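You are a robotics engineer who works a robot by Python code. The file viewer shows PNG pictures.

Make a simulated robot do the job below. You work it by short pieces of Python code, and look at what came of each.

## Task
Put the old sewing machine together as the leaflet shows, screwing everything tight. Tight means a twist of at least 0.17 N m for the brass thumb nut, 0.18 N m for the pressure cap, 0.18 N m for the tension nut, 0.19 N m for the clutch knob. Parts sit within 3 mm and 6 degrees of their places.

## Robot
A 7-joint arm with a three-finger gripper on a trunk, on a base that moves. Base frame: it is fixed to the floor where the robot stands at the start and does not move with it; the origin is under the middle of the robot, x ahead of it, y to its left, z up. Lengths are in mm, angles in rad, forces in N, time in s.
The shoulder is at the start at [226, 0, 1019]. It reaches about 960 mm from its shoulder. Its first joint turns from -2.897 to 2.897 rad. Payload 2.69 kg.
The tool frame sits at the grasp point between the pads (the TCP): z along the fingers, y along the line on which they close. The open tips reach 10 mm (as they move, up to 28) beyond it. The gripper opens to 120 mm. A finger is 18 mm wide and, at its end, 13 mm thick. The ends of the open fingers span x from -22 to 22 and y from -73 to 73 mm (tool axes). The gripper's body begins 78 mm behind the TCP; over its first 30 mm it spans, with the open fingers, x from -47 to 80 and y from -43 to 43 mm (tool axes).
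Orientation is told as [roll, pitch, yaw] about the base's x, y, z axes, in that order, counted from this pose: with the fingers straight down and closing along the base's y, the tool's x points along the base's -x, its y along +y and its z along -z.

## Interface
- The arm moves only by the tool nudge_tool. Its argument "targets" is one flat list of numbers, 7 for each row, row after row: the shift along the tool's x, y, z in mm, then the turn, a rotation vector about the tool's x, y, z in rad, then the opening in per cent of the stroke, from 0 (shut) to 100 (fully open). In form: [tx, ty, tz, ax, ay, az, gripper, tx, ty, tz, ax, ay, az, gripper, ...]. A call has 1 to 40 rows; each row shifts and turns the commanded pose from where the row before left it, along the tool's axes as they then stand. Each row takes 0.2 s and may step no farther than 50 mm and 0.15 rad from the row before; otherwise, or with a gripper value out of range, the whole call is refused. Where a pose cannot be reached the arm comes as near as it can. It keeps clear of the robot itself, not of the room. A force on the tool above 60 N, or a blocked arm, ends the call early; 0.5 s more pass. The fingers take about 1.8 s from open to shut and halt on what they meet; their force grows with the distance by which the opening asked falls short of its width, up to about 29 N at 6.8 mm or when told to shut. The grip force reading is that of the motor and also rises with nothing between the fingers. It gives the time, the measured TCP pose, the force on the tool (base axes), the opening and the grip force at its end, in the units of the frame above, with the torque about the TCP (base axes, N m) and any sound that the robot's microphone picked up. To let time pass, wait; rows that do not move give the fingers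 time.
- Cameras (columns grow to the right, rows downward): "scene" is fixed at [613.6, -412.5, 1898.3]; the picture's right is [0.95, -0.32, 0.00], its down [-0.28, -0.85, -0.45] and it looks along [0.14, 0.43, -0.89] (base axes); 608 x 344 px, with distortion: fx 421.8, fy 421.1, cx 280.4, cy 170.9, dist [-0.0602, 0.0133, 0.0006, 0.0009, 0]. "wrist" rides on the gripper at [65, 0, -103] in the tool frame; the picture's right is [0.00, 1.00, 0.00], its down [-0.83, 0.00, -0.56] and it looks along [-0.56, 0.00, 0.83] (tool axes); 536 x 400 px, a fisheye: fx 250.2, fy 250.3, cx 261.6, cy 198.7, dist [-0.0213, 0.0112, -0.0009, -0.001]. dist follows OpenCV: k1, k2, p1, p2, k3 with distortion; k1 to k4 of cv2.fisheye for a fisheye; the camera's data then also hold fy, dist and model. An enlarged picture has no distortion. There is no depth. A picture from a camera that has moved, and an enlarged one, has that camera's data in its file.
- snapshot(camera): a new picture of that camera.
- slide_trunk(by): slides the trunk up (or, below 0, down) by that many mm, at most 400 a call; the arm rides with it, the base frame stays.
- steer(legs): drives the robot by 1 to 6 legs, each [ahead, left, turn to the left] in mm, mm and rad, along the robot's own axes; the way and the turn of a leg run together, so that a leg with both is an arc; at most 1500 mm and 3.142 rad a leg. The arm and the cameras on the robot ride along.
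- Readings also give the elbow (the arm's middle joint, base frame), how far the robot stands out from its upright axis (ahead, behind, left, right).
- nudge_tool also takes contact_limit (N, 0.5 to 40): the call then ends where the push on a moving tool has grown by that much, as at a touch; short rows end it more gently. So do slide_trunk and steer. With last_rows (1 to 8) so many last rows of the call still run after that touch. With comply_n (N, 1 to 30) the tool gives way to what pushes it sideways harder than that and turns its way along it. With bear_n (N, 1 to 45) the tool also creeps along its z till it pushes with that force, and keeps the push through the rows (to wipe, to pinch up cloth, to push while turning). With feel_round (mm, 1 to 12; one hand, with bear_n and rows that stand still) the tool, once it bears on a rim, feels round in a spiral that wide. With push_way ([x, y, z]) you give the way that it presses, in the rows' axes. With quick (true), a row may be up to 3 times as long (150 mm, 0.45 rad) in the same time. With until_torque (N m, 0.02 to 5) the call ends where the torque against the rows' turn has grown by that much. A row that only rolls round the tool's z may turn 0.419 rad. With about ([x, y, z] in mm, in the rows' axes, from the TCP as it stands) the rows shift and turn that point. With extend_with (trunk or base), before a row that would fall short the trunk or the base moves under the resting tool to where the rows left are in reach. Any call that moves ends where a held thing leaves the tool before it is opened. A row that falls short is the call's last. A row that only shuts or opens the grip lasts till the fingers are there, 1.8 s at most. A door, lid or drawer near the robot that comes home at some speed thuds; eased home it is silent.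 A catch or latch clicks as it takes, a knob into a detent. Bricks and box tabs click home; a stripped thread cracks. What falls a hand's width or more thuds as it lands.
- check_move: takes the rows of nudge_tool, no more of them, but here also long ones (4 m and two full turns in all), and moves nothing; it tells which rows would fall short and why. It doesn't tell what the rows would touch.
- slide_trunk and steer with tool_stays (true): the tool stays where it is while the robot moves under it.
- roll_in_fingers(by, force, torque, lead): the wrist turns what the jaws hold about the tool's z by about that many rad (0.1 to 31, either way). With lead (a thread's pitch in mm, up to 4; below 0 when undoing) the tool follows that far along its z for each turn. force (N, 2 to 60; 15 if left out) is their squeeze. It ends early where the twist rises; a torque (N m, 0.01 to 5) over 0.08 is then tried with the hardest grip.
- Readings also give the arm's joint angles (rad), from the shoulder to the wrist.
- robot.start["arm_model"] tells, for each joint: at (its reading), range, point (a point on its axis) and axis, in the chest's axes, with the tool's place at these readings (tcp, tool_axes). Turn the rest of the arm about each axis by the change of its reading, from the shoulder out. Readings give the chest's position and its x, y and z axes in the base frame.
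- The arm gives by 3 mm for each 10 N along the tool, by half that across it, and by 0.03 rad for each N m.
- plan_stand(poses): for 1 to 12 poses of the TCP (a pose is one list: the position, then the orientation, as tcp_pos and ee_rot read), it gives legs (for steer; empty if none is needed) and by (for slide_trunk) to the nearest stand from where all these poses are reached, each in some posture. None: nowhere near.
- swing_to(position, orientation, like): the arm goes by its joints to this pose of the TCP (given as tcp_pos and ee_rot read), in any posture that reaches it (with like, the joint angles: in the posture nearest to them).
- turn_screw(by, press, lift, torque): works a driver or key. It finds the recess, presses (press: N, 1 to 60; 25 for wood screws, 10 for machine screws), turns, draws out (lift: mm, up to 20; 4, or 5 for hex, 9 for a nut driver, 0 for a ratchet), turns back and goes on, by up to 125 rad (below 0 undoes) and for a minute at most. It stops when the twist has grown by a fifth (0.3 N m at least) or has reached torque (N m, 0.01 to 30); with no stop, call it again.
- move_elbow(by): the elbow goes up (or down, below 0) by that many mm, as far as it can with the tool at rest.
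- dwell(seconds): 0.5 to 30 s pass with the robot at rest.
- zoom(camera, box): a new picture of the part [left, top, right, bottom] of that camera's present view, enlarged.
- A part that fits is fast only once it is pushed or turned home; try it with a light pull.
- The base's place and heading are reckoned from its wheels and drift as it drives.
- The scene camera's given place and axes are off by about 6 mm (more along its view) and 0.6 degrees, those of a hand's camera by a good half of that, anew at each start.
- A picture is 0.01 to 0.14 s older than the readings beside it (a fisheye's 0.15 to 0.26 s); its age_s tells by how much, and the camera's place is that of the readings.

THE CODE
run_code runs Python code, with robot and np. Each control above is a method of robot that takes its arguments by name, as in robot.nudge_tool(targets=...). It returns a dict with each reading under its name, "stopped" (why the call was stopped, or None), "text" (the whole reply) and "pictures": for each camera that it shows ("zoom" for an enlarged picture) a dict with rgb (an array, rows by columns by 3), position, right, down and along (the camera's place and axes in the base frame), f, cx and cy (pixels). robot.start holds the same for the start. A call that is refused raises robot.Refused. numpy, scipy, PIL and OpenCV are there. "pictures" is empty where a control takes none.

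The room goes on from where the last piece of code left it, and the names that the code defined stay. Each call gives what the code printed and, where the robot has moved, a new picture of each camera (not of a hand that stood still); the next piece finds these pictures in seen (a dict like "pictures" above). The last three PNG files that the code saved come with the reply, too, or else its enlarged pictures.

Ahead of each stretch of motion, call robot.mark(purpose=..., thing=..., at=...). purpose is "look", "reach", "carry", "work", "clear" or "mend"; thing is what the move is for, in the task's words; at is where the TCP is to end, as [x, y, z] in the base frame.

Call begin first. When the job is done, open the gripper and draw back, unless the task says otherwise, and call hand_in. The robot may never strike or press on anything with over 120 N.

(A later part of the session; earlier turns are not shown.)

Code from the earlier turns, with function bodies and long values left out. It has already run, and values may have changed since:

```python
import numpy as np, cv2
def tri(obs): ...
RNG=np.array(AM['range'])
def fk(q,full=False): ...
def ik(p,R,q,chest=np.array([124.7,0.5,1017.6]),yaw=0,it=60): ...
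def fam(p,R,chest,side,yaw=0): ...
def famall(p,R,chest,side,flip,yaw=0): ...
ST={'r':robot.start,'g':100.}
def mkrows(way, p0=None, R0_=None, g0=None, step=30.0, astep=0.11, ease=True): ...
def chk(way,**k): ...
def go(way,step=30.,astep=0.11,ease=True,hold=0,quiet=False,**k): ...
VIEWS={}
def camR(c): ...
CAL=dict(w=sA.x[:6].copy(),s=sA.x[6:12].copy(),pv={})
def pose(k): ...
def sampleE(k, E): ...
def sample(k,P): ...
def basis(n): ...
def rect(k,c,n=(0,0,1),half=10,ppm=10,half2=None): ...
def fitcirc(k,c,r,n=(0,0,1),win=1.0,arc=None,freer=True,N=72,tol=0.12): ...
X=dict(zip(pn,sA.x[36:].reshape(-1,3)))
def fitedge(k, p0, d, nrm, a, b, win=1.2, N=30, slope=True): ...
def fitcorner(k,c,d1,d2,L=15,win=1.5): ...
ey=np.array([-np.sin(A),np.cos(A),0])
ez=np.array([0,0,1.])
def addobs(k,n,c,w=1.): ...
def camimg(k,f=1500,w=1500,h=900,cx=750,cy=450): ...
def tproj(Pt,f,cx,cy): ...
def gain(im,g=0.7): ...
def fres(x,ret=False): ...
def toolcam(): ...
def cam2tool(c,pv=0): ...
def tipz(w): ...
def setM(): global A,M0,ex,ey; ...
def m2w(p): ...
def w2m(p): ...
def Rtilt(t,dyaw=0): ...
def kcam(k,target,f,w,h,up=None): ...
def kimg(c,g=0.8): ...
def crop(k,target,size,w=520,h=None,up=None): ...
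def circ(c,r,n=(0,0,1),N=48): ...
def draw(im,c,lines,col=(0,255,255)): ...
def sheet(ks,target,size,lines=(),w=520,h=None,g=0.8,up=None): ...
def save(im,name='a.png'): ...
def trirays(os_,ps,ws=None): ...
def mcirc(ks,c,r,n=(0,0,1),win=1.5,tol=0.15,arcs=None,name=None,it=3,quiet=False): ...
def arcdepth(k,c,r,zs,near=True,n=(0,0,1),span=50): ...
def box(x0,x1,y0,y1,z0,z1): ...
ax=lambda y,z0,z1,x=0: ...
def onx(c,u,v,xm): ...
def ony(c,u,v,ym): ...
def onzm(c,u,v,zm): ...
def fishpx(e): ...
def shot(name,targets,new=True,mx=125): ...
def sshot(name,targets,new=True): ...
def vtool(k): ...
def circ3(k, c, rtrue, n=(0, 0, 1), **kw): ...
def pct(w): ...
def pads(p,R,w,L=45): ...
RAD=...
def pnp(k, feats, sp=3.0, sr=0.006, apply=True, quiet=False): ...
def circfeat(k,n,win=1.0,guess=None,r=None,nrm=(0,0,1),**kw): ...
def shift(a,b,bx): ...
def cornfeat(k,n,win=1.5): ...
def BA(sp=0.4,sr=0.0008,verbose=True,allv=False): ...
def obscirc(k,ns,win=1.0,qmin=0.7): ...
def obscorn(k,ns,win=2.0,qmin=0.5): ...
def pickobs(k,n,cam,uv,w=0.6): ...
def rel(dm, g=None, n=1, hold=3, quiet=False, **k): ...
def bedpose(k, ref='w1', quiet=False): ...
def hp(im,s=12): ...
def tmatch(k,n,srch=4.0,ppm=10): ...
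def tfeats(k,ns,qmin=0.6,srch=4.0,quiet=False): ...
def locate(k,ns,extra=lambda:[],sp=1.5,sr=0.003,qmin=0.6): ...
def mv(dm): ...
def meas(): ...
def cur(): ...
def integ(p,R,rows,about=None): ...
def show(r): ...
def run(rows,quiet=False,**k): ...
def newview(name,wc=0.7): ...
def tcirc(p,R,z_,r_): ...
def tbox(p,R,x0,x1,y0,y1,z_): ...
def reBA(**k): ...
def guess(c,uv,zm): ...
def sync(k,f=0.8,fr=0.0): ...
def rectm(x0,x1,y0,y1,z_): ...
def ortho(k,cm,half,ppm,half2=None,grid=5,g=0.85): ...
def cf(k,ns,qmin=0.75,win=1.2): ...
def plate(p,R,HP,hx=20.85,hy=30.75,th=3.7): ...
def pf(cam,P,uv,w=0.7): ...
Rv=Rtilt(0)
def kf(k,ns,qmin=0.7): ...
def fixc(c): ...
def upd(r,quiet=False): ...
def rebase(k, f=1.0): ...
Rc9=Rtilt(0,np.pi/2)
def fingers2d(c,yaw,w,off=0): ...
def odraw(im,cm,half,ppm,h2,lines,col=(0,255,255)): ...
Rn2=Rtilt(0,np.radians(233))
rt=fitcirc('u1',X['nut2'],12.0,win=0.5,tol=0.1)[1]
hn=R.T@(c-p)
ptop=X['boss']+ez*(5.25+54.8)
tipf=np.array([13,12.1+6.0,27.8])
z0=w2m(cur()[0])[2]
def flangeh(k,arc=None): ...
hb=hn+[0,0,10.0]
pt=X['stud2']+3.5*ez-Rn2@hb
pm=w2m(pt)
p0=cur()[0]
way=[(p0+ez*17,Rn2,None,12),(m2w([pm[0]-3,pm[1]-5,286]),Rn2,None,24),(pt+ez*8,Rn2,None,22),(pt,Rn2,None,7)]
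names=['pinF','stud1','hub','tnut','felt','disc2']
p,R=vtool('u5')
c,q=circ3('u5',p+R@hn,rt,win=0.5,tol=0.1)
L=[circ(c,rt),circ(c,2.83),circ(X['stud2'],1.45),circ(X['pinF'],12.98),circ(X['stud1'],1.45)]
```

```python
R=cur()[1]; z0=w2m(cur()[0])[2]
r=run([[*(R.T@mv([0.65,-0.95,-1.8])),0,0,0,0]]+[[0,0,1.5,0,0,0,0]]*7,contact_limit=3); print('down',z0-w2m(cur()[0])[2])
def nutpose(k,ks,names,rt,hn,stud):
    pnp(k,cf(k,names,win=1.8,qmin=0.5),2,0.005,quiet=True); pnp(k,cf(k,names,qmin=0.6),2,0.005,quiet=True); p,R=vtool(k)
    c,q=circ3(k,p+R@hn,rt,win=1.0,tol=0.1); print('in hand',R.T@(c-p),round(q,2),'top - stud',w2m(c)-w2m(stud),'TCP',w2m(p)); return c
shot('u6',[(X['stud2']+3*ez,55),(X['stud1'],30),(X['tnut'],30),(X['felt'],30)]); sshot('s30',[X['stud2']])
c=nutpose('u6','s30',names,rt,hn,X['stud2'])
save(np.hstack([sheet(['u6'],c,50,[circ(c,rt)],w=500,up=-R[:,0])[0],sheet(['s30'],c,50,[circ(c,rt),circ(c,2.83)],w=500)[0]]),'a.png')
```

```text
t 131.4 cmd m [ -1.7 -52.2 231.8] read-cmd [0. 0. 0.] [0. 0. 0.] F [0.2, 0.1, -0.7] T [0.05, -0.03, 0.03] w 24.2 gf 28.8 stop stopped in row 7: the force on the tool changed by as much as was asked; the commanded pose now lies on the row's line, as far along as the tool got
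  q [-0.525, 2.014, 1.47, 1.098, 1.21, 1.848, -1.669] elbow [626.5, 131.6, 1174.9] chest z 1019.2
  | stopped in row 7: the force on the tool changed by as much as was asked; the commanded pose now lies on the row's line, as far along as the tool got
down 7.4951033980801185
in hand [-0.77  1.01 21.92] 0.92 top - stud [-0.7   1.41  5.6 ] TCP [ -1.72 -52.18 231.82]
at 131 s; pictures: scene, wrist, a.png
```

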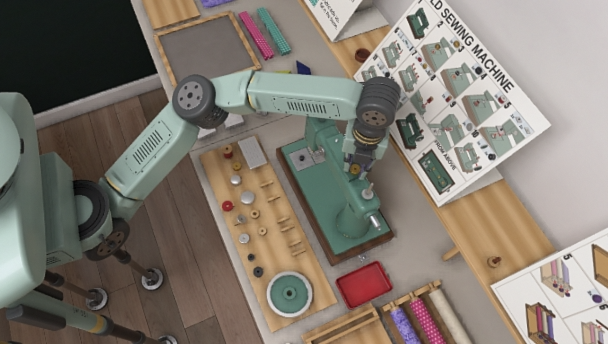

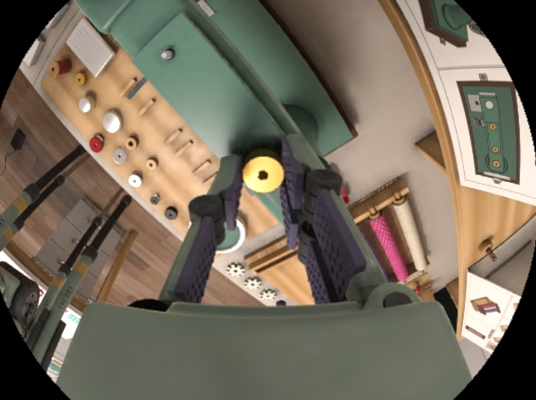

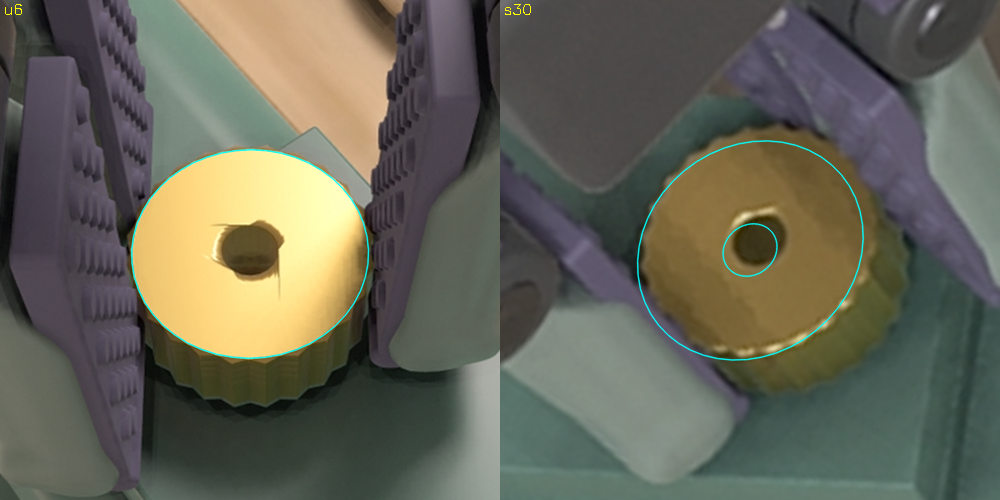

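```python
_pnp=pnp
def pnp(k,feats,*a,**kw):
    if np.linalg.norm(CAL['pv'].get(k,np.zeros(6)))<0.05: CAL['pv'][k]=np.array([0.1,0.1,0.1,0,0,0.])
    return _pnp(k,feats,*a,**kw)
c0=nutpose('u6','s30',names,rt,hn,X['stud2'])
robot.mark(purpose='work',thing='brass thumb nut',at=(cur()[0]-3*ez).round().tolist())
r=run([[0,0,0,0,0,0,0]]+[[0,0,0,0,0,0.37,0]]*12+[[0,0,0,0,0,0,0]]*2,bear_n=4,until_torque=0.12)
shot('u7',[(X['stud2']+3*ez,55),(X['stud1'],30),(X['pinF'],30),(X['tnut'],30),(X['felt'],30),(X['tube'],30)]); sshot('s31',[X['stud2']])
c=nutpose('u7','s31',['stud1','pinF','tnut','felt','disc2','hub'],rt,hn,X['stud2']); R=cur()[1]
save(np.hstack([sheet(['u7'],c,50,[circ(c,rt)],w=500,up=-R[:,0])[0],sheet(['s31'],c,50,[circ(c,rt),circ(c,2.83)],w=500)[0]]),'b.png')
```

```text
in hand [-0.78  1.01 21.92] 0.92 top - stud [-0.05  0.42  6.47] TCP [ -1.1  -53.16 232.7 ]
t 134.8 cmd m [ -2.7 -56.9 233.5] read-cmd [0. 0. 0.] [0. 0. 0.] F [0.9, -2.4, 4.9] T [-0.02, 0.02, 0.0] w 24.2 gf 29.0 stop None
  q [-0.494, 1.869, 1.244, 1.1, 1.431, 1.986, 2.74] elbow [644.5, 131.1, 1133.9] chest z 1019.3
  | mean force: [-0.58, -2.45, 3.6]
in hand [ 0.96  0.94 18.94] 0.51 top - stud [-1.67  0.73  9.68] TCP [ -1.77 -55.21 232.94]
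at 135 s; pictures: scene, wrist, b.png
```

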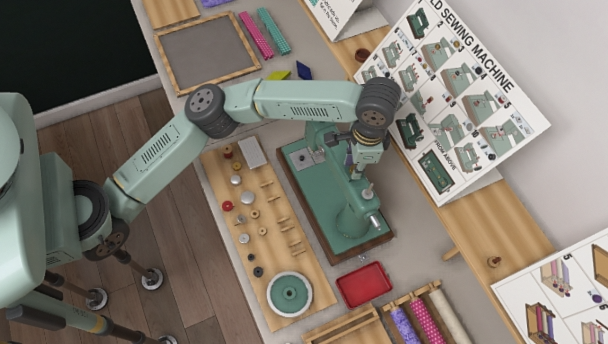

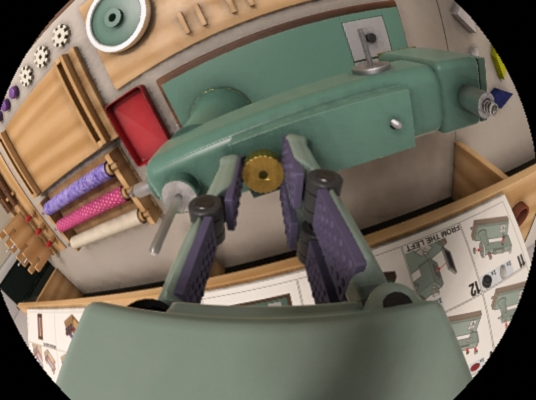

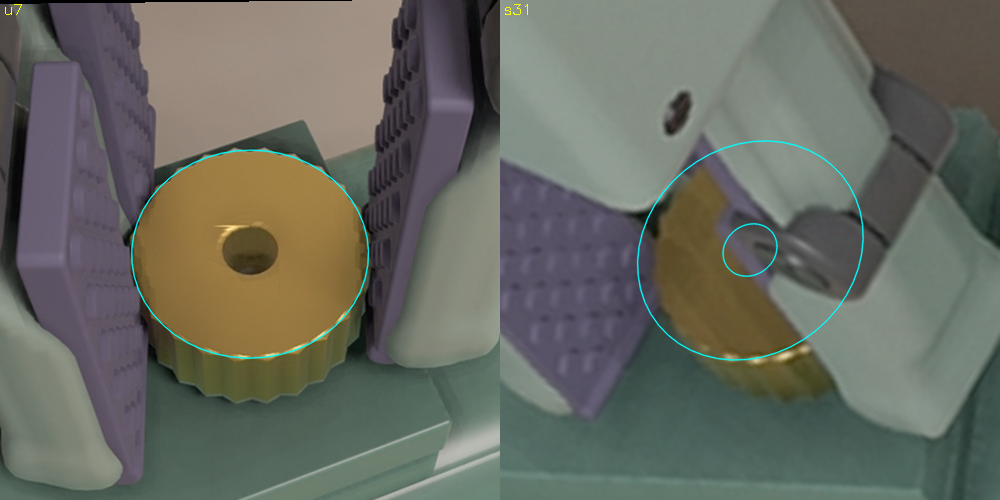

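```python
shot('u7',[(X['pinT'],20),(X['hub'],30),(X['tstud'],30),(X['bedFL'],30),(X['bedFR'],30),(X['stud1'],30)],new=False)
def pnpfull(k,names,corn=(),qmin=0.6):
    fe=[];info=[]
    for it in range(2):
        fe=[];info=[]
        for n in names:
            ft,q=circfeat(k,n,1.5 if it==0 else 0.7); info.append((n,round(float(q),2)))
            if q>qmin: fe.append(ft)
        s=pnp(k,fe+kf(k,corn),2,0.005,quiet=True)
    C=np.linalg.inv(s.jac.T@s.jac); p,R=vtool(k); Rc=camR(VIEWS[k]); v=Rc.T@(p+R@[0,0,25]-pose(k)[0])
    J=Rc@np.hstack([np.eye(3),-np.array([[0,-v[2],v[1]],[v[2],0,-v[0]],[-v[1],v[0],0]])])
    print(k,info,'TCP',w2m(p),'sd',np.sqrt(np.diag(J@C@J.T)),'maxres %.1f'%np.abs(s.fun[6:]).max()); return p,R
for k in ('u5','u6','u7'):
    p,R=pnpfull(k,['stud1','pinF','pinT','tnut','felt','disc2','hub'] if k=='u7' else ['stud1','tnut','felt','disc2','nut1','spool'])
    c,r_,q=fitcirc(k,p+R@hn,2.83,win=0.6); print('   nut',w2m(c)-w2m(X['stud2']),R.T@(c-p),r_,q)
save(sheet(['u5','u6','u7'],X['stud2']+5*ez,60,[],w=500)[0],'a.png')
```

```text
u5 [('stud1', 1.0), ('tnut', 0.74), ('felt', 0.9), ('disc2', 0.97), ('nut1', 0.0), ('spool', 0.0)] TCP [ -1.7  -52.46 239.25] sd [0.25 0.2  0.81] maxres 0.3
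   nut [-0.7   0.79 13.14] [-1.04  1.18 21.8 ] 3.1131200783806503 0.6527777777777778
u6 [('stud1', 1.0), ('tnut', 0.79), ('felt', 0.96), ('disc2', 1.0), ('nut1', 0.0), ('spool', 0.0)] TCP [ -1.1  -53.16 232.69] sd [0.25 0.2  0.75] maxres 0.4
   nut [-0.26  0.17  6.58] [-1.11  1.   21.8 ] 3.243957113900553 0.6527777777777778
u7 [('stud1', 0.99), ('pinF', 0.96), ('pinT', 0.99), ('tnut', 0.0), ('felt', 0.0), ('disc2', 0.0), ('hub', 1.0)] TCP [ -1.63 -55.15 232.83] sd [0.09 0.13 0.12] maxres 1.4
   nut [-0.12  0.24  6.71] [-0.56  0.95 21.8 ] 2.8561588746792075 1.0
at 135 s; pictures: a.png
```

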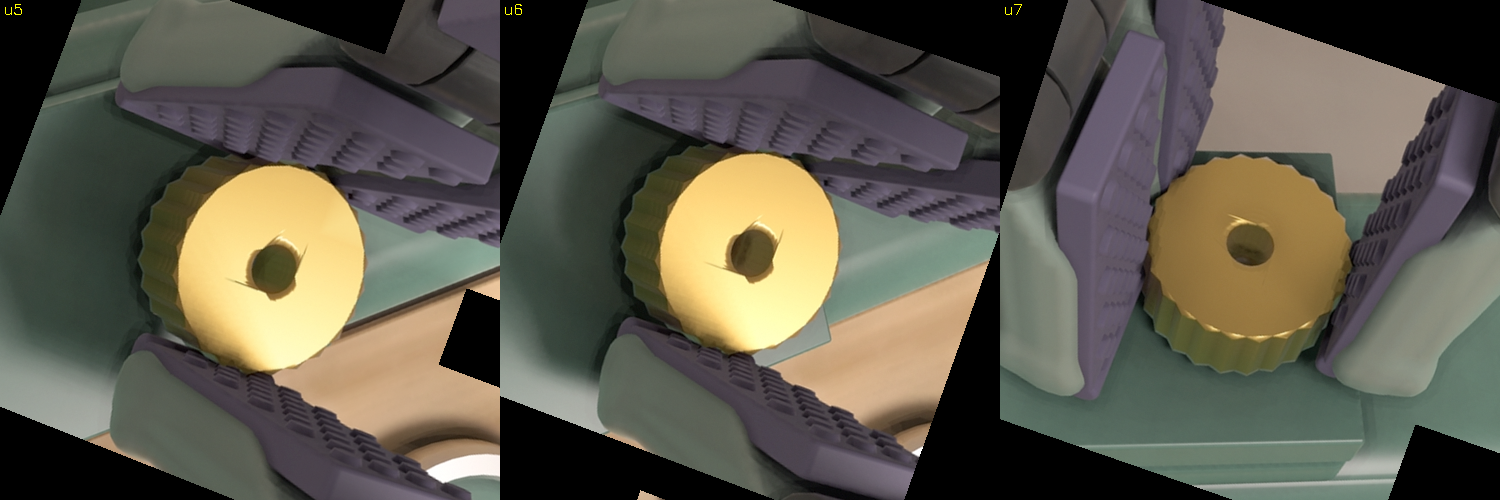

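```python
def roll(**k):
    r=robot.roll_in_fingers(**k); upd(r,True); ST['cmd']=meas(); ST['g']=pct(r['gripper_width']); show(r); return r
def nuth(k,stud,r0=2.83,zguess=5,win=1.5):
    c,r_,q=fitcirc(k,stud+zguess*ez,r0,win=win); o=pose(k)[0]; d=c-o
    t=((stud-o)[:2]@d[:2])/(d[:2]@d[:2]); e=w2m(o+t*d)-w2m(stud); print(k,'hole r %.2f q %.2f'%(r_,q),'top - stud',e); return e[2]
nuth('u7',X['stud2'],zguess=6.7)
r=roll(by=12.6,force=20,torque=0.22,lead=0.8)
shot('u8',[(X['stud2']+3*ez,55),(X['stud1'],30),(X['pinF'],35),(X['pinT'],20),(X['hub'],30),(X['felt'],30)]); sshot('s32',[X['stud2']])
p,R=pnpfull('u8',['stud1','pinF','pinT','hub','felt','disc2']); nuth('u8',X['stud2'])
save(np.hstack([sheet(['u8'],X['stud2'],60,[],w=500,up=-R[:,0])[0],sheet(['s32'],X['stud2'],60,[],w=500)[0]]),'b.png')
```

```text
u7 hole r 2.85 q 1.00 top - stud [0.06 0.17 6.37]
t 186.5 cmd m [  0.3 -53.1 229.5] read-cmd [0. 0. 0.] [0. 0. 0.] F [0.2, 0.6, 0.0] T [0.0, 0.02, 0.03] w 35.4 gf 0.0 stop None
  q [-0.527, 2.019, 1.489, 1.108, 1.204, 1.836, -0.326] elbow [625.4, 132.9, 1177.1] chest z 1019.2
  | mean force: [-0.05, 0.03, 0.12]
  | fingers rolled: 12.601
  | strokes: 6
u8 [('stud1', 0.99), ('pinF', 0.99), ('pinT', 1.0), ('hub', 1.0), ('felt', 0.85), ('disc2', 0.0)] TCP [  0.1  -54.18 229.8 ] sd [0.1  0.07 0.12] maxres 2.0
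u8 hole r 3.16 q 0.68 top - stud [0.07 0.17 5.5 ]
at 187 s; pictures: scene, wrist, b.png
```

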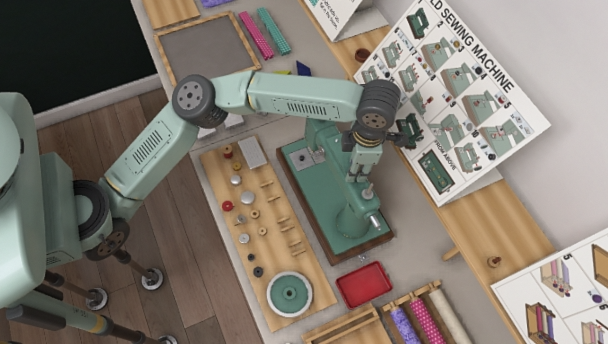

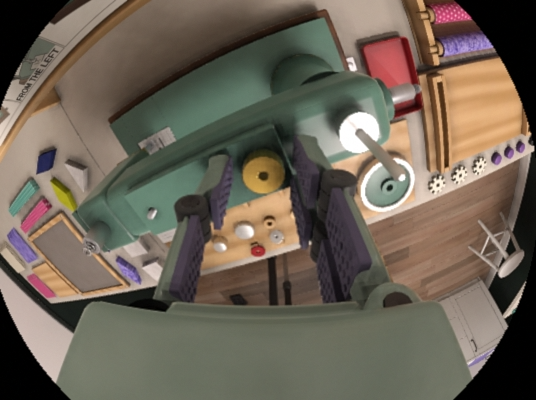

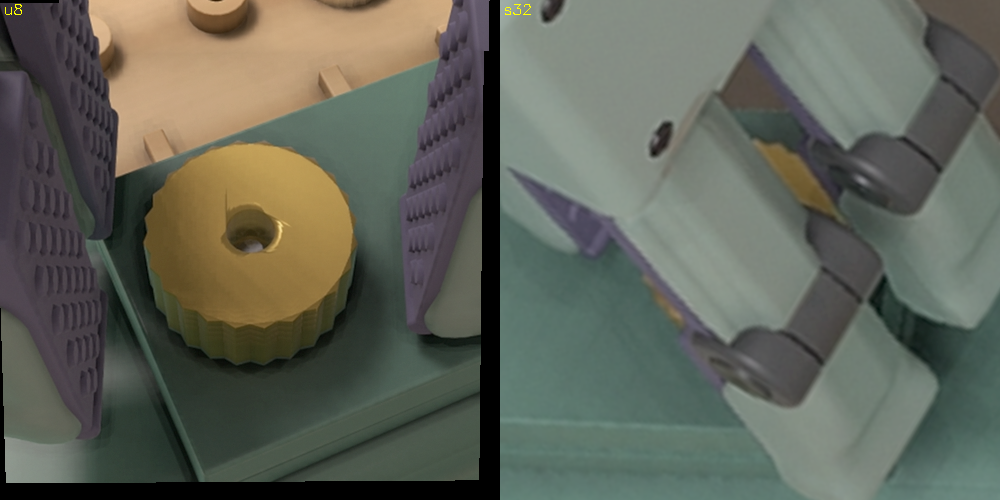

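```python
import inspect
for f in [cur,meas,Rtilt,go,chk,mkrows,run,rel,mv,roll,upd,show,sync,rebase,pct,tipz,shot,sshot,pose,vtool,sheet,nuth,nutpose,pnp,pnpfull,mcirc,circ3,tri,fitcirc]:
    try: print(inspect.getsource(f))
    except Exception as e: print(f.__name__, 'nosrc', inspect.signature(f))
print(ST)
```

```text
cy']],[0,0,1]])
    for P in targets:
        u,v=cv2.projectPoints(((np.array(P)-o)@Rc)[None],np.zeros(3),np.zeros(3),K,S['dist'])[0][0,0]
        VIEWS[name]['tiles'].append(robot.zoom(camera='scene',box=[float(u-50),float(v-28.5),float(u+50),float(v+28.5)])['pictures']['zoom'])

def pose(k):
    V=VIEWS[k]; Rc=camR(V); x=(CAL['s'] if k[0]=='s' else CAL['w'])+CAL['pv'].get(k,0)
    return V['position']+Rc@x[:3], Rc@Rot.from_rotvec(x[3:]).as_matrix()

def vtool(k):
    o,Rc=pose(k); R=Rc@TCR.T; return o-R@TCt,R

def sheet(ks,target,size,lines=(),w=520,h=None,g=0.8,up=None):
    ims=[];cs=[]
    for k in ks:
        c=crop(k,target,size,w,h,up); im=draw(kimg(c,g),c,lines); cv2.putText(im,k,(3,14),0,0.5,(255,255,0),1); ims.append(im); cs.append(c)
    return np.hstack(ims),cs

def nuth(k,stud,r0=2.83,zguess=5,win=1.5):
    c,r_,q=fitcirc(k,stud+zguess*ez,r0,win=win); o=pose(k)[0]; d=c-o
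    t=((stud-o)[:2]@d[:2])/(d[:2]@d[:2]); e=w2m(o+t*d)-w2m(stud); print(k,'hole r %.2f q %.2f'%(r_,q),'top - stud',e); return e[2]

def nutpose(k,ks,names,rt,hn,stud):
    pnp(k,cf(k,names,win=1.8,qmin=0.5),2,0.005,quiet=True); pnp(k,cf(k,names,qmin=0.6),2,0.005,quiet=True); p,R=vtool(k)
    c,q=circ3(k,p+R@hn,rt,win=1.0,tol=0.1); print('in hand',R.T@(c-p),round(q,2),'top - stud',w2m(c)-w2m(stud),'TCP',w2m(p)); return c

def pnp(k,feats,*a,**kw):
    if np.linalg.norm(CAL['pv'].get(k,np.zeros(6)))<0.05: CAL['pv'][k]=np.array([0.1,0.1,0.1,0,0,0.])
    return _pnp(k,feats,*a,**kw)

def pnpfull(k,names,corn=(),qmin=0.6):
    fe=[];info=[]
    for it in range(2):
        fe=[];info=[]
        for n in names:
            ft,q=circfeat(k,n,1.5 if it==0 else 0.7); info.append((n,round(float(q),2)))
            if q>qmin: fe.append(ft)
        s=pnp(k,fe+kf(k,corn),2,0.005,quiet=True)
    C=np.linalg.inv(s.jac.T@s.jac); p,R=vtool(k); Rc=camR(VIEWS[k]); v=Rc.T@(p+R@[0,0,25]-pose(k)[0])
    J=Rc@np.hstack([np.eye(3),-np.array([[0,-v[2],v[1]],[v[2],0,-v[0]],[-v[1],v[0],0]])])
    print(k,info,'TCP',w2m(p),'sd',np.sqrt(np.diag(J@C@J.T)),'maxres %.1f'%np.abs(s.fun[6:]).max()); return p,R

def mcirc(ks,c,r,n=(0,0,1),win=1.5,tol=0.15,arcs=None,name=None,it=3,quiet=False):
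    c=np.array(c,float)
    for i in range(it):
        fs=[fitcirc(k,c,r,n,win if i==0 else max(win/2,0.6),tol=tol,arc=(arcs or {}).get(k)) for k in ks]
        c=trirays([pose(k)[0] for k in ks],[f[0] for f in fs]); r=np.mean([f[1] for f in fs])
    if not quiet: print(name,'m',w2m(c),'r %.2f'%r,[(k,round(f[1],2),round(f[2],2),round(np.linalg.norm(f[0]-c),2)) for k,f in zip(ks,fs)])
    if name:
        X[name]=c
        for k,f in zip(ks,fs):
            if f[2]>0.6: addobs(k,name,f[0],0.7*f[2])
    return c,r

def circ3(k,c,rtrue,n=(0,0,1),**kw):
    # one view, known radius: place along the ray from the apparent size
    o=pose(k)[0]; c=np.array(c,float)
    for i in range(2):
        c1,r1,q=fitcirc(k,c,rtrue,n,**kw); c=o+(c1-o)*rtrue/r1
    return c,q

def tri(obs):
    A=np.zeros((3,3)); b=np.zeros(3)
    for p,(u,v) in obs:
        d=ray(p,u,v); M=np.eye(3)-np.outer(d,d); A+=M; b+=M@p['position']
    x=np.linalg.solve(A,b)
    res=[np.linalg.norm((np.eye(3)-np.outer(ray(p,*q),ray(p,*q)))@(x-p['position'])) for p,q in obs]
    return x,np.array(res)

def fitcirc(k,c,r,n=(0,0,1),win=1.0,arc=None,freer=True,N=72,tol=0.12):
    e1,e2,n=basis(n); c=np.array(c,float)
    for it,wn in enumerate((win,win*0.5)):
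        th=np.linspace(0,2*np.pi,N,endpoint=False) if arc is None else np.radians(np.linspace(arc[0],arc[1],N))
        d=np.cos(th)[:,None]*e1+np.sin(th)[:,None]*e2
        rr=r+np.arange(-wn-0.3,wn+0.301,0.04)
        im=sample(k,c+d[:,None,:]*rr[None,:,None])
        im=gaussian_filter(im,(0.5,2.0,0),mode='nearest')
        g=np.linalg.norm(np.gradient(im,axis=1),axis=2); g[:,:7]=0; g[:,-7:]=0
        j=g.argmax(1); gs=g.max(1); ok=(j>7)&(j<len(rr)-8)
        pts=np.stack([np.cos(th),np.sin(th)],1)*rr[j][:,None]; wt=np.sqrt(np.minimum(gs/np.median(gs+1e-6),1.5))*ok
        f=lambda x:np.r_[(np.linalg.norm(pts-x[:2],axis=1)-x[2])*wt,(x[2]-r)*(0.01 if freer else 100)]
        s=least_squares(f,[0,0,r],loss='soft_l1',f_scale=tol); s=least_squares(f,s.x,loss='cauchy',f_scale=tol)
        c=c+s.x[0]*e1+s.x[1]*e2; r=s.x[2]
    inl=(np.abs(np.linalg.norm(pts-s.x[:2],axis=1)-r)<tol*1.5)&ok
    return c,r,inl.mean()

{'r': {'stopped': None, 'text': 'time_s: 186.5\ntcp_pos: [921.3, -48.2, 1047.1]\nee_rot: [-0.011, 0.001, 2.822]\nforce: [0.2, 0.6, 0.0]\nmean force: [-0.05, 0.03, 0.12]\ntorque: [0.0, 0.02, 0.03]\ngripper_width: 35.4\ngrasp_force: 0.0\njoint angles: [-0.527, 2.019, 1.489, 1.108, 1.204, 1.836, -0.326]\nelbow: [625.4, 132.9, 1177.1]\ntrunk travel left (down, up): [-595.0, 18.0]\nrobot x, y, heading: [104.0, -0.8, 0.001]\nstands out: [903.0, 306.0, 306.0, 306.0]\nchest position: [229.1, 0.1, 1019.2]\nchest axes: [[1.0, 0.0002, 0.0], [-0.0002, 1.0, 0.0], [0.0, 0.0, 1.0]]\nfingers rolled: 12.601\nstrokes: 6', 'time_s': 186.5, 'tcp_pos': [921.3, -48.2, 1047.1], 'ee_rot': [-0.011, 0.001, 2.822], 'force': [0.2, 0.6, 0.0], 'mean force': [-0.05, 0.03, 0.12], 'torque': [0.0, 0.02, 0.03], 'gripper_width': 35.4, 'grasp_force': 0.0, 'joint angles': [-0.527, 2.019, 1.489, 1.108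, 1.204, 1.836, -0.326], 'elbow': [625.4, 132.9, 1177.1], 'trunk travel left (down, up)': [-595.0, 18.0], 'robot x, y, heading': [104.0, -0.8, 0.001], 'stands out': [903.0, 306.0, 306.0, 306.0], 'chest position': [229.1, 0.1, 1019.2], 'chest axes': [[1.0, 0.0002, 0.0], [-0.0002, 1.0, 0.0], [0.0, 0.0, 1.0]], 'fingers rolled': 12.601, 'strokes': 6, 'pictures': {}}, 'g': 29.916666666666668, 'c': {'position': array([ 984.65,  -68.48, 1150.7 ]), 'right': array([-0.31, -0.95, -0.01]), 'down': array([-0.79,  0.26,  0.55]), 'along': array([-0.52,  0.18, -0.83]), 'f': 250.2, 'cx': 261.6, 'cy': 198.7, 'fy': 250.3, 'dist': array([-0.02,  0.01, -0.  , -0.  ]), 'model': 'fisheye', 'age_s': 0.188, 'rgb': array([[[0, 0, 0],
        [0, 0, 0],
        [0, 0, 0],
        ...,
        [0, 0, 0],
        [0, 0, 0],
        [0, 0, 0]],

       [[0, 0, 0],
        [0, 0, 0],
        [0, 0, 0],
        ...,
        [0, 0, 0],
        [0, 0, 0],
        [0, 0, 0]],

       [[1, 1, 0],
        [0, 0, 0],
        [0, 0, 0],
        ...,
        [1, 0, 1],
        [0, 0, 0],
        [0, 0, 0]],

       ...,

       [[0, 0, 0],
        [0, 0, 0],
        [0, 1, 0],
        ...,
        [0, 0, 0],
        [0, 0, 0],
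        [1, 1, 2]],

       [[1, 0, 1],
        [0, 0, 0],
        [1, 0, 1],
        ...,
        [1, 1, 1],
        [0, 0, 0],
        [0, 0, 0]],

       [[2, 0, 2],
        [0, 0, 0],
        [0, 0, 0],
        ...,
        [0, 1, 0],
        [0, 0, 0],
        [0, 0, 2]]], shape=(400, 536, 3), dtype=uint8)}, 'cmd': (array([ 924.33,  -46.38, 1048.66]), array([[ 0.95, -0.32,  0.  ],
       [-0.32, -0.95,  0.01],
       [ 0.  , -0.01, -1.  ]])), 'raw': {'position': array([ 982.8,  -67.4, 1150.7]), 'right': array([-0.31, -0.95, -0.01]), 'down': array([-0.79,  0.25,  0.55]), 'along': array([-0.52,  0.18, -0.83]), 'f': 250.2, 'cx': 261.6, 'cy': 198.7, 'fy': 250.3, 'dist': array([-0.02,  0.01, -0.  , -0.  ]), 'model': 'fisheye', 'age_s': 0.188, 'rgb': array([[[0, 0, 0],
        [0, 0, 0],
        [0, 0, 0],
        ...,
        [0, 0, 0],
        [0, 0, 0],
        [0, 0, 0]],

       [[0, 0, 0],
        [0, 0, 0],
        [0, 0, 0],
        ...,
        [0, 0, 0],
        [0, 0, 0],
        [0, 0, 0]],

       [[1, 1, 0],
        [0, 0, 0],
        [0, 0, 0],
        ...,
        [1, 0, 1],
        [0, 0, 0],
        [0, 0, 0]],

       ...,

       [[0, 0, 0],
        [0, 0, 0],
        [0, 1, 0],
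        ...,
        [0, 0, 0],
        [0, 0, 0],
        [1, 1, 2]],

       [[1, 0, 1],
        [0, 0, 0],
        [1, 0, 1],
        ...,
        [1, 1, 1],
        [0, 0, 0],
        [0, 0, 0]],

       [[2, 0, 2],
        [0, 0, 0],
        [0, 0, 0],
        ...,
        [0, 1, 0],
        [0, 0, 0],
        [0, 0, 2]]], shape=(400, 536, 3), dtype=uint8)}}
at 187 s; pictures: none, as the robot has not moved
```

```python
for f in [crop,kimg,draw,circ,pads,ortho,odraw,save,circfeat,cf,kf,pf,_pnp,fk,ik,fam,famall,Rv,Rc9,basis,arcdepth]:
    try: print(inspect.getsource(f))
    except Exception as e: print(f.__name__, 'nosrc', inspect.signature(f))
print(list(VIEWS.keys()))
print({k:np.round(w2m(v),1).tolist() for k,v in X.items()})
print(RAD)
```

```text
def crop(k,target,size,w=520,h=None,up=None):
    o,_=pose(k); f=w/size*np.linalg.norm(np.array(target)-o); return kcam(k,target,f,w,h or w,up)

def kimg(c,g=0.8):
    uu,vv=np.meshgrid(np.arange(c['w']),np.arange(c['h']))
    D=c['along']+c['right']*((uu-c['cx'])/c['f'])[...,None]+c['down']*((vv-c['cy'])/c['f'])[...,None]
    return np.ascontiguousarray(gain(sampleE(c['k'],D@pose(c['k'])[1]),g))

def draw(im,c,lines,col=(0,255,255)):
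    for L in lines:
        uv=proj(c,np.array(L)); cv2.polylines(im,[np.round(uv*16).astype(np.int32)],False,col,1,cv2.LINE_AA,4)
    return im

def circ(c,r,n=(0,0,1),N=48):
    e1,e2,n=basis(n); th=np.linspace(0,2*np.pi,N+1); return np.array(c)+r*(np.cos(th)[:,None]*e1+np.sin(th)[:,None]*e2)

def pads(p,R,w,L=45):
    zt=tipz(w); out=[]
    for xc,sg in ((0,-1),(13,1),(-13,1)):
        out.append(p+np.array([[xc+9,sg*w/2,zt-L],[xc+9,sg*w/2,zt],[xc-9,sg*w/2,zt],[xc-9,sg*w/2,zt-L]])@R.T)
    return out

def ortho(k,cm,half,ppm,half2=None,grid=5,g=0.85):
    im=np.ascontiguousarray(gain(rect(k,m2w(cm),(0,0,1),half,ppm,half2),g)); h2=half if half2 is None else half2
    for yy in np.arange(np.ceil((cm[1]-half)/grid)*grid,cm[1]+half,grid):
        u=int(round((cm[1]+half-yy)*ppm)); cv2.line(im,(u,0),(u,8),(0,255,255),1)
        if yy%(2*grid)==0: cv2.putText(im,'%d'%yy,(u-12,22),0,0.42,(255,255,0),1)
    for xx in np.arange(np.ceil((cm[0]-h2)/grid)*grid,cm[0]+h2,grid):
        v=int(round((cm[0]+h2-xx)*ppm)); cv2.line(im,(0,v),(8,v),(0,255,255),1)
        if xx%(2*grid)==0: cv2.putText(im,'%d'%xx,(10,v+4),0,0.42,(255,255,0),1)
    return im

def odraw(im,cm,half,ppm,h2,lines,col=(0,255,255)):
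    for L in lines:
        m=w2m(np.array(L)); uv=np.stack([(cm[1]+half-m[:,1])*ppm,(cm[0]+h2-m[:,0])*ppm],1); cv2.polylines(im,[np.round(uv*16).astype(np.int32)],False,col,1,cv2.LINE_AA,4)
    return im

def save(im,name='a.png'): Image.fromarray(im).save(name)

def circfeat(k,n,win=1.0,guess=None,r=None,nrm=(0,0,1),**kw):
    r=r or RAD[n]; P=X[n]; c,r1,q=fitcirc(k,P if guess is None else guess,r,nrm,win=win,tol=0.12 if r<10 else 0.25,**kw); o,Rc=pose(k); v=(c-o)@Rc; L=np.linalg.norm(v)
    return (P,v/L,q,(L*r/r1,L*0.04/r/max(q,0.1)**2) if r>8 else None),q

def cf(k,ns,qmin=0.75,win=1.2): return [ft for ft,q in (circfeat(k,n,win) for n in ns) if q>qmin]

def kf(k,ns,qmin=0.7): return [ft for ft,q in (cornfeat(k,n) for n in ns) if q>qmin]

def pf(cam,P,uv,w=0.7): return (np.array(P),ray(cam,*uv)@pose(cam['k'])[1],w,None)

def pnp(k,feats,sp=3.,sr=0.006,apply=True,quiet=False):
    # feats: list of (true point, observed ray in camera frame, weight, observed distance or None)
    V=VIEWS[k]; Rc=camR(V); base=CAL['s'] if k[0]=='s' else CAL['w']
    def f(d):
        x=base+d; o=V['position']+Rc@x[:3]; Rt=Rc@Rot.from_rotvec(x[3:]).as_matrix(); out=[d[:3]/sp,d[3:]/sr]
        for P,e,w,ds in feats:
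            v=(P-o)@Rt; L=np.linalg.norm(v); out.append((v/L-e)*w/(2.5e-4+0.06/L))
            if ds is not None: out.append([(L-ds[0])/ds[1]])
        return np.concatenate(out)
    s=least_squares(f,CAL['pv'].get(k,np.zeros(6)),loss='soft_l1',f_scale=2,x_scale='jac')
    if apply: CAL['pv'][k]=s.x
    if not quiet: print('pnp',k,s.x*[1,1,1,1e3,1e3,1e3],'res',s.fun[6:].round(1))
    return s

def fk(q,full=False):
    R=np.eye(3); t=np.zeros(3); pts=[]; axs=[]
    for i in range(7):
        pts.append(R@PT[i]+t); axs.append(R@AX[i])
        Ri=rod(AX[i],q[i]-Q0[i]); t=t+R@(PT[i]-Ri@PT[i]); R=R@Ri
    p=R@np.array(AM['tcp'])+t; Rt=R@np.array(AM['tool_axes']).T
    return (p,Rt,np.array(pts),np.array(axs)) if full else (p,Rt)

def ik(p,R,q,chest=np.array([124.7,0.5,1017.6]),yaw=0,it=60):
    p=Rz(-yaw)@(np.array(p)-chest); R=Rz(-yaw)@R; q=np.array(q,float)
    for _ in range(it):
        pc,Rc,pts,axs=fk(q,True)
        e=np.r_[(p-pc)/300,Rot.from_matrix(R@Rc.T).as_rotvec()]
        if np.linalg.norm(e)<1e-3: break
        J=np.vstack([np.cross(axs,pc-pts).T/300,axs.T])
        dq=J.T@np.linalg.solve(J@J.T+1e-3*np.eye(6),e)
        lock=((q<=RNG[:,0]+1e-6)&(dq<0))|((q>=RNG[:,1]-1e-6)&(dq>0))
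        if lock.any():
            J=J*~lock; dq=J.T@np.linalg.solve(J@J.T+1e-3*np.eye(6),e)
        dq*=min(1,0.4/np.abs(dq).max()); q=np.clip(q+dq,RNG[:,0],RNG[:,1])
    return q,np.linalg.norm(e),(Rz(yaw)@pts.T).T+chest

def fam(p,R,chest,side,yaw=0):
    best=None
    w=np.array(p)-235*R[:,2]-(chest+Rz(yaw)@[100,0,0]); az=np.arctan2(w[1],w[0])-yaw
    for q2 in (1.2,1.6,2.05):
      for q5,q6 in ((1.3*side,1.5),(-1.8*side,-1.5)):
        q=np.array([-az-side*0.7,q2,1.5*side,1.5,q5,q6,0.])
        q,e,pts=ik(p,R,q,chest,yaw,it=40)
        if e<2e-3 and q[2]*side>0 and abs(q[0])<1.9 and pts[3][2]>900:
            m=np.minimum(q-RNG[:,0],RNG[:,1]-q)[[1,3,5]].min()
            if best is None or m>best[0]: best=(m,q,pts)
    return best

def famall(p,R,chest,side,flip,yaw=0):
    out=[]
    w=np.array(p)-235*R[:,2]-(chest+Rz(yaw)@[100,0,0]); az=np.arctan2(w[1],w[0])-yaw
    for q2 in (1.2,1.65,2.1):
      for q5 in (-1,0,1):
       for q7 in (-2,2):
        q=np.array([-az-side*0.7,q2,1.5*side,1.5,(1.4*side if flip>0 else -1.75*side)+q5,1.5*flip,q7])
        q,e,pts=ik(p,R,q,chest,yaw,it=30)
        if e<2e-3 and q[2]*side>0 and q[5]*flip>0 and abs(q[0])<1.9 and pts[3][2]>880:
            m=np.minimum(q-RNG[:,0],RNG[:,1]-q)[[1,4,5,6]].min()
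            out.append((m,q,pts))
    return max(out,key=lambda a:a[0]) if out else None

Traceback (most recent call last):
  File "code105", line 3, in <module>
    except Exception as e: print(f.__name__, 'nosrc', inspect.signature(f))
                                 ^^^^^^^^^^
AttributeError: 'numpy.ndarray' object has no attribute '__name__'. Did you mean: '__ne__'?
at 187 s; pictures: none, as the robot has not moved
```

```python
print(list(VIEWS.keys()))
print({k:np.round(w2m(v),1).tolist() for k,v in X.items()})
print(RAD); print(RNG)
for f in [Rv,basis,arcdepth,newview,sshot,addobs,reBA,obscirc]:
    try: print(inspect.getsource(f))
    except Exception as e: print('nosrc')
```

```text
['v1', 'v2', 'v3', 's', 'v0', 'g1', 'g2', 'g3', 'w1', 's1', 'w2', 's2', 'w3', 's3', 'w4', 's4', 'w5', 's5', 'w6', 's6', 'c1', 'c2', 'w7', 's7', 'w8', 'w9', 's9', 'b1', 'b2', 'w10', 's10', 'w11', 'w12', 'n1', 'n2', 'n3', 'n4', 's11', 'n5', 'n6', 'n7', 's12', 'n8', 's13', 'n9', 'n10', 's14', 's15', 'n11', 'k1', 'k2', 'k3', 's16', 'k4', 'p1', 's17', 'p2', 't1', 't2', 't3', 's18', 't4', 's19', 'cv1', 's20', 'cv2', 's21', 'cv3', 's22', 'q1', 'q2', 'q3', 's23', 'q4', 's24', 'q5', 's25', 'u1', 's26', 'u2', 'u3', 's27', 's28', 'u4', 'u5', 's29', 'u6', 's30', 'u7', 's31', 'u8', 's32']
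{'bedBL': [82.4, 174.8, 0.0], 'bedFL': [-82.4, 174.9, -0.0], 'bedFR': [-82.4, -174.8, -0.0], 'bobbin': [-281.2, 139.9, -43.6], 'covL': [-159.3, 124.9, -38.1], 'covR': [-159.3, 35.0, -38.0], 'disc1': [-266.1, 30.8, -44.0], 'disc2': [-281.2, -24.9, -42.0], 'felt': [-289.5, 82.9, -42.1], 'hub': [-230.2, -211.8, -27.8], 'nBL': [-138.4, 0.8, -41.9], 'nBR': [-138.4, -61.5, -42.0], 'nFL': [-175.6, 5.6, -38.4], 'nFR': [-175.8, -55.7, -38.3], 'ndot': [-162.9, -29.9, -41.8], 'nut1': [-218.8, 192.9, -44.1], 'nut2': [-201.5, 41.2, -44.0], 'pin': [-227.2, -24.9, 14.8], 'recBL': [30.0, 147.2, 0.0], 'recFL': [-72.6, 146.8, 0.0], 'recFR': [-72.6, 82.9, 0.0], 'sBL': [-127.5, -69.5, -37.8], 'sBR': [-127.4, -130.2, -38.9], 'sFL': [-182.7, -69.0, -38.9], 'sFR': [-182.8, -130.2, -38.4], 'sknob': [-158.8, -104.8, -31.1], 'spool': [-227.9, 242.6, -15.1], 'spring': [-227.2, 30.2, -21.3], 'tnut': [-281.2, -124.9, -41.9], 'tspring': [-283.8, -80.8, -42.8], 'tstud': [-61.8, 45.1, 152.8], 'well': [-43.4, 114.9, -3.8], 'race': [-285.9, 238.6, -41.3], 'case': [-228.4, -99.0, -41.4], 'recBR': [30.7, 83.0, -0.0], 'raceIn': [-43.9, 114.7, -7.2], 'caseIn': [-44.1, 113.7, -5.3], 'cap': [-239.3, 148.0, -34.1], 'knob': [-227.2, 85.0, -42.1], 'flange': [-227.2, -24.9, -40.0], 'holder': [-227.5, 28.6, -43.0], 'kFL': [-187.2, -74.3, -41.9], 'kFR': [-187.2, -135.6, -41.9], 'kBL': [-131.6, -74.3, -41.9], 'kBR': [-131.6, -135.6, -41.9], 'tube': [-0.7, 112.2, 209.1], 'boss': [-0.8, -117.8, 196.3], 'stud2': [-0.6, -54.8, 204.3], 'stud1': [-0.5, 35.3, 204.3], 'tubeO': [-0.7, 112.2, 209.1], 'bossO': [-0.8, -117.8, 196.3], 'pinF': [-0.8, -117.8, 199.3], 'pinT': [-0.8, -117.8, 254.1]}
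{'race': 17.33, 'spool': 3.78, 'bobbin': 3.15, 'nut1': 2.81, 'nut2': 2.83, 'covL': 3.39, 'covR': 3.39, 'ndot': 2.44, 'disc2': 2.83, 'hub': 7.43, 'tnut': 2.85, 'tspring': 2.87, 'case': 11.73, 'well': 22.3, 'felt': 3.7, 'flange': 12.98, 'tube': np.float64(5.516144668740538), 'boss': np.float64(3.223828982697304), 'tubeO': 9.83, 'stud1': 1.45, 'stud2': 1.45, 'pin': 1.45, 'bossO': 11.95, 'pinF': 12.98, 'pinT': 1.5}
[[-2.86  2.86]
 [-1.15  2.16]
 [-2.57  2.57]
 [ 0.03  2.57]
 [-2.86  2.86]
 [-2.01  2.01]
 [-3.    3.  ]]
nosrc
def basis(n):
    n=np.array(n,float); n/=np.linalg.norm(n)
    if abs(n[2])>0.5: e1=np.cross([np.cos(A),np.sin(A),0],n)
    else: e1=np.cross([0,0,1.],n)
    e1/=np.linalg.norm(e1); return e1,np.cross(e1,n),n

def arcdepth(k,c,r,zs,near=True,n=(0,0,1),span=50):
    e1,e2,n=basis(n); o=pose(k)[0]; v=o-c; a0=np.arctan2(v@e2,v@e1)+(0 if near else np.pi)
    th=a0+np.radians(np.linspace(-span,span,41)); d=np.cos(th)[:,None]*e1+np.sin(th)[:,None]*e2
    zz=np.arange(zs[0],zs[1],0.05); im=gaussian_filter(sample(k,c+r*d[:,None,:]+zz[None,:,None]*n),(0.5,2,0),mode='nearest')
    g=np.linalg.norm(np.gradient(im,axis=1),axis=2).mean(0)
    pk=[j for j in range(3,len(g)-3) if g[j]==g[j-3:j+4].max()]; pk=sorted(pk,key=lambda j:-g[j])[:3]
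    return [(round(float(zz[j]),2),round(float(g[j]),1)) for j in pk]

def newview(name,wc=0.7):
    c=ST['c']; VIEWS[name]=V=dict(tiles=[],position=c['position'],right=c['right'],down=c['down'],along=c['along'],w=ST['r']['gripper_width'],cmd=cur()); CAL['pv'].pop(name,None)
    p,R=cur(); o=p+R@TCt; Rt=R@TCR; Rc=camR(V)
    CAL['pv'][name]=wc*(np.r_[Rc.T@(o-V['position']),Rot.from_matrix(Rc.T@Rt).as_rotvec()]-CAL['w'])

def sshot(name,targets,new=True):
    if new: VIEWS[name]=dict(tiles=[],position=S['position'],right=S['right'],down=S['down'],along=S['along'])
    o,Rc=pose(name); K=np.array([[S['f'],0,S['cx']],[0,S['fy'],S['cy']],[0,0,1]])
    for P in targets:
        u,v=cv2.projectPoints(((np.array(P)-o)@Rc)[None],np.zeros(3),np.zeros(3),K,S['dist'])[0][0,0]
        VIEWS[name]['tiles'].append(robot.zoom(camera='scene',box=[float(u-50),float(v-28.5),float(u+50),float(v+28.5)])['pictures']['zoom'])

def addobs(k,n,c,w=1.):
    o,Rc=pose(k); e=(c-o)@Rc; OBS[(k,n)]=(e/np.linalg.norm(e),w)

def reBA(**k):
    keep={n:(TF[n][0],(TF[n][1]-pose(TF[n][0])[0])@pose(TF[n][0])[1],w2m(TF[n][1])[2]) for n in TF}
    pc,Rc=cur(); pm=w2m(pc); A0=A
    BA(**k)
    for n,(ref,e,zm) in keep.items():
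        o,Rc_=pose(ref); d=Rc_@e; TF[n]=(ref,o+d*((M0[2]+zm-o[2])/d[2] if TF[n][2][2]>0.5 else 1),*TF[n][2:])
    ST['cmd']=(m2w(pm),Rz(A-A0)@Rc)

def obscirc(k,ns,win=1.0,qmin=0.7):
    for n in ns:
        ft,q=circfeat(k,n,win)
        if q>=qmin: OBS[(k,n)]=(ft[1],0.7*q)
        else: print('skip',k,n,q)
at 187 s; pictures: none, as the robot has not moved
```

```python
im,cs=sheet(['u5','u6','u7','u8'],X['stud2']+3*ez,50,w=400)
save(im,'a.png')
im2,cs=sheet(['s29','s30','s31','s32'],X['stud2']+3*ez,80,w=400)
save(np.vstack([im,im2]),'a.png')
```

```text
at 187 s; pictures: a.png
```

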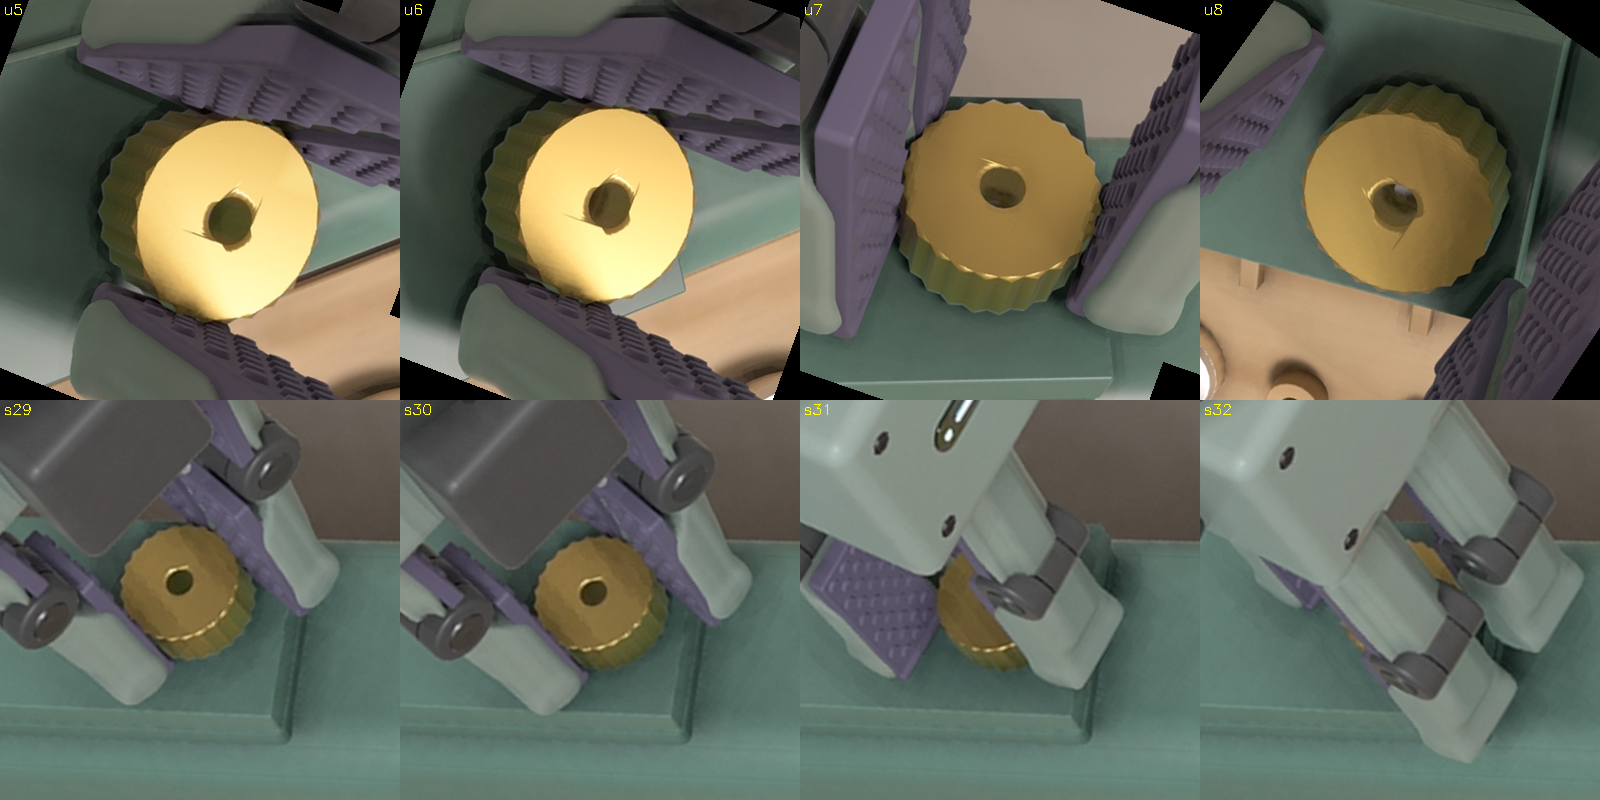

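```python
c,r_,q=fitcirc('u8',X['stud2']+5.5*ez,11.84,win=1.5,tol=0.2); print(w2m(c),r_,q)
L=[circ(c,2.83),circ(c,11.84),circ(X['stud2'],1.45),circ(X['stud2']-1.0*ez,2.5)]
im,cs=sheet(['u8'],c,14,w=700,g=0.6)
im2,cs=sheet(['u8'],c,14,L,w=700,g=0.6)
save(np.hstack([im,im2]),'b.png')
p,R=vtool('u8'); print(w2m(p), w2m(pose('u8')[0]))
```

```text
[ -0.27 -55.08 209.81] 11.96126177037989 0.9166666666666666
[  0.1  -54.18 229.8 ] [ 62.44 -82.15 336.4 ]
at 187 s; pictures: b.png
```

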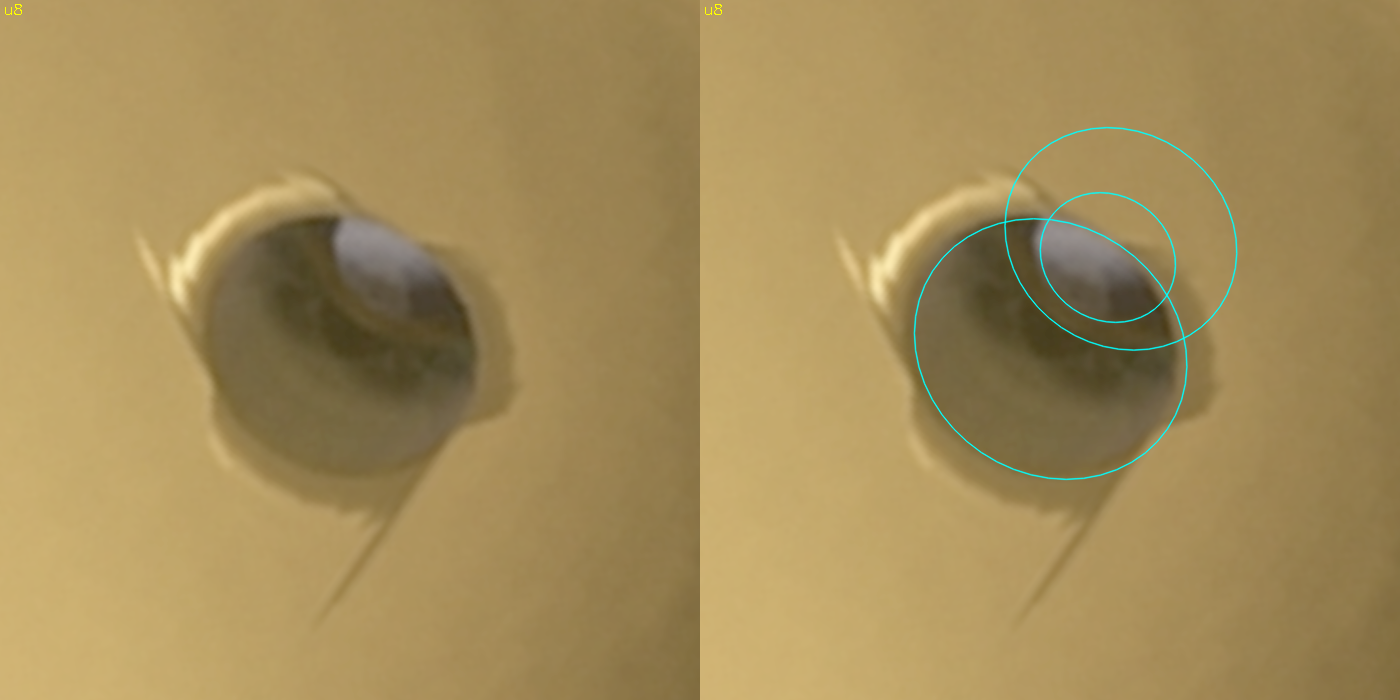

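```python
def rollrows(by,g,mx=0.41):
    n=int(np.ceil(abs(by)/mx-1e-9)); return [[0,0,0,0,0,by/n,g]]*n
def q7(): return ST['r']['joint angles'][6]
def stroke(wg,tq,qe=2.85,mx=0.41,quiet=False,**k):
    g=pct(wg); r=run([[0,0,0,0,0,0,g]]+rollrows(qe-q7(),g,mx),quiet,until_torque=tq,**k); return r
def unwind(wo,qs=-2.85,quiet=True):
    g=pct(wo); return run([[0,0,0,0,0,0,g]]+rollrows(qs-q7(),g),quiet)
robot.mark(purpose='work',thing='brass thumb nut (right stud)',at=[float(v) for v in cur()[0]])
r=stroke(20.5,0.12)
```

```text
t 189.2 cmd m [  0.3 -53.1 229.5] read-cmd [-3.3 -3.7  0.7] [-2. -3. -5.] F [-0.9, -3.1, 0.2] T [-0.07, 0.04, 0.03] w 23.6 gf 8.1 stop None
  q [-0.504, 1.894, 1.29, 1.114, 1.396, 1.955, 2.813] elbow [641.6, 132.3, 1142.2] chest z 1019.2
at 189 s; pictures: scene, wrist
```

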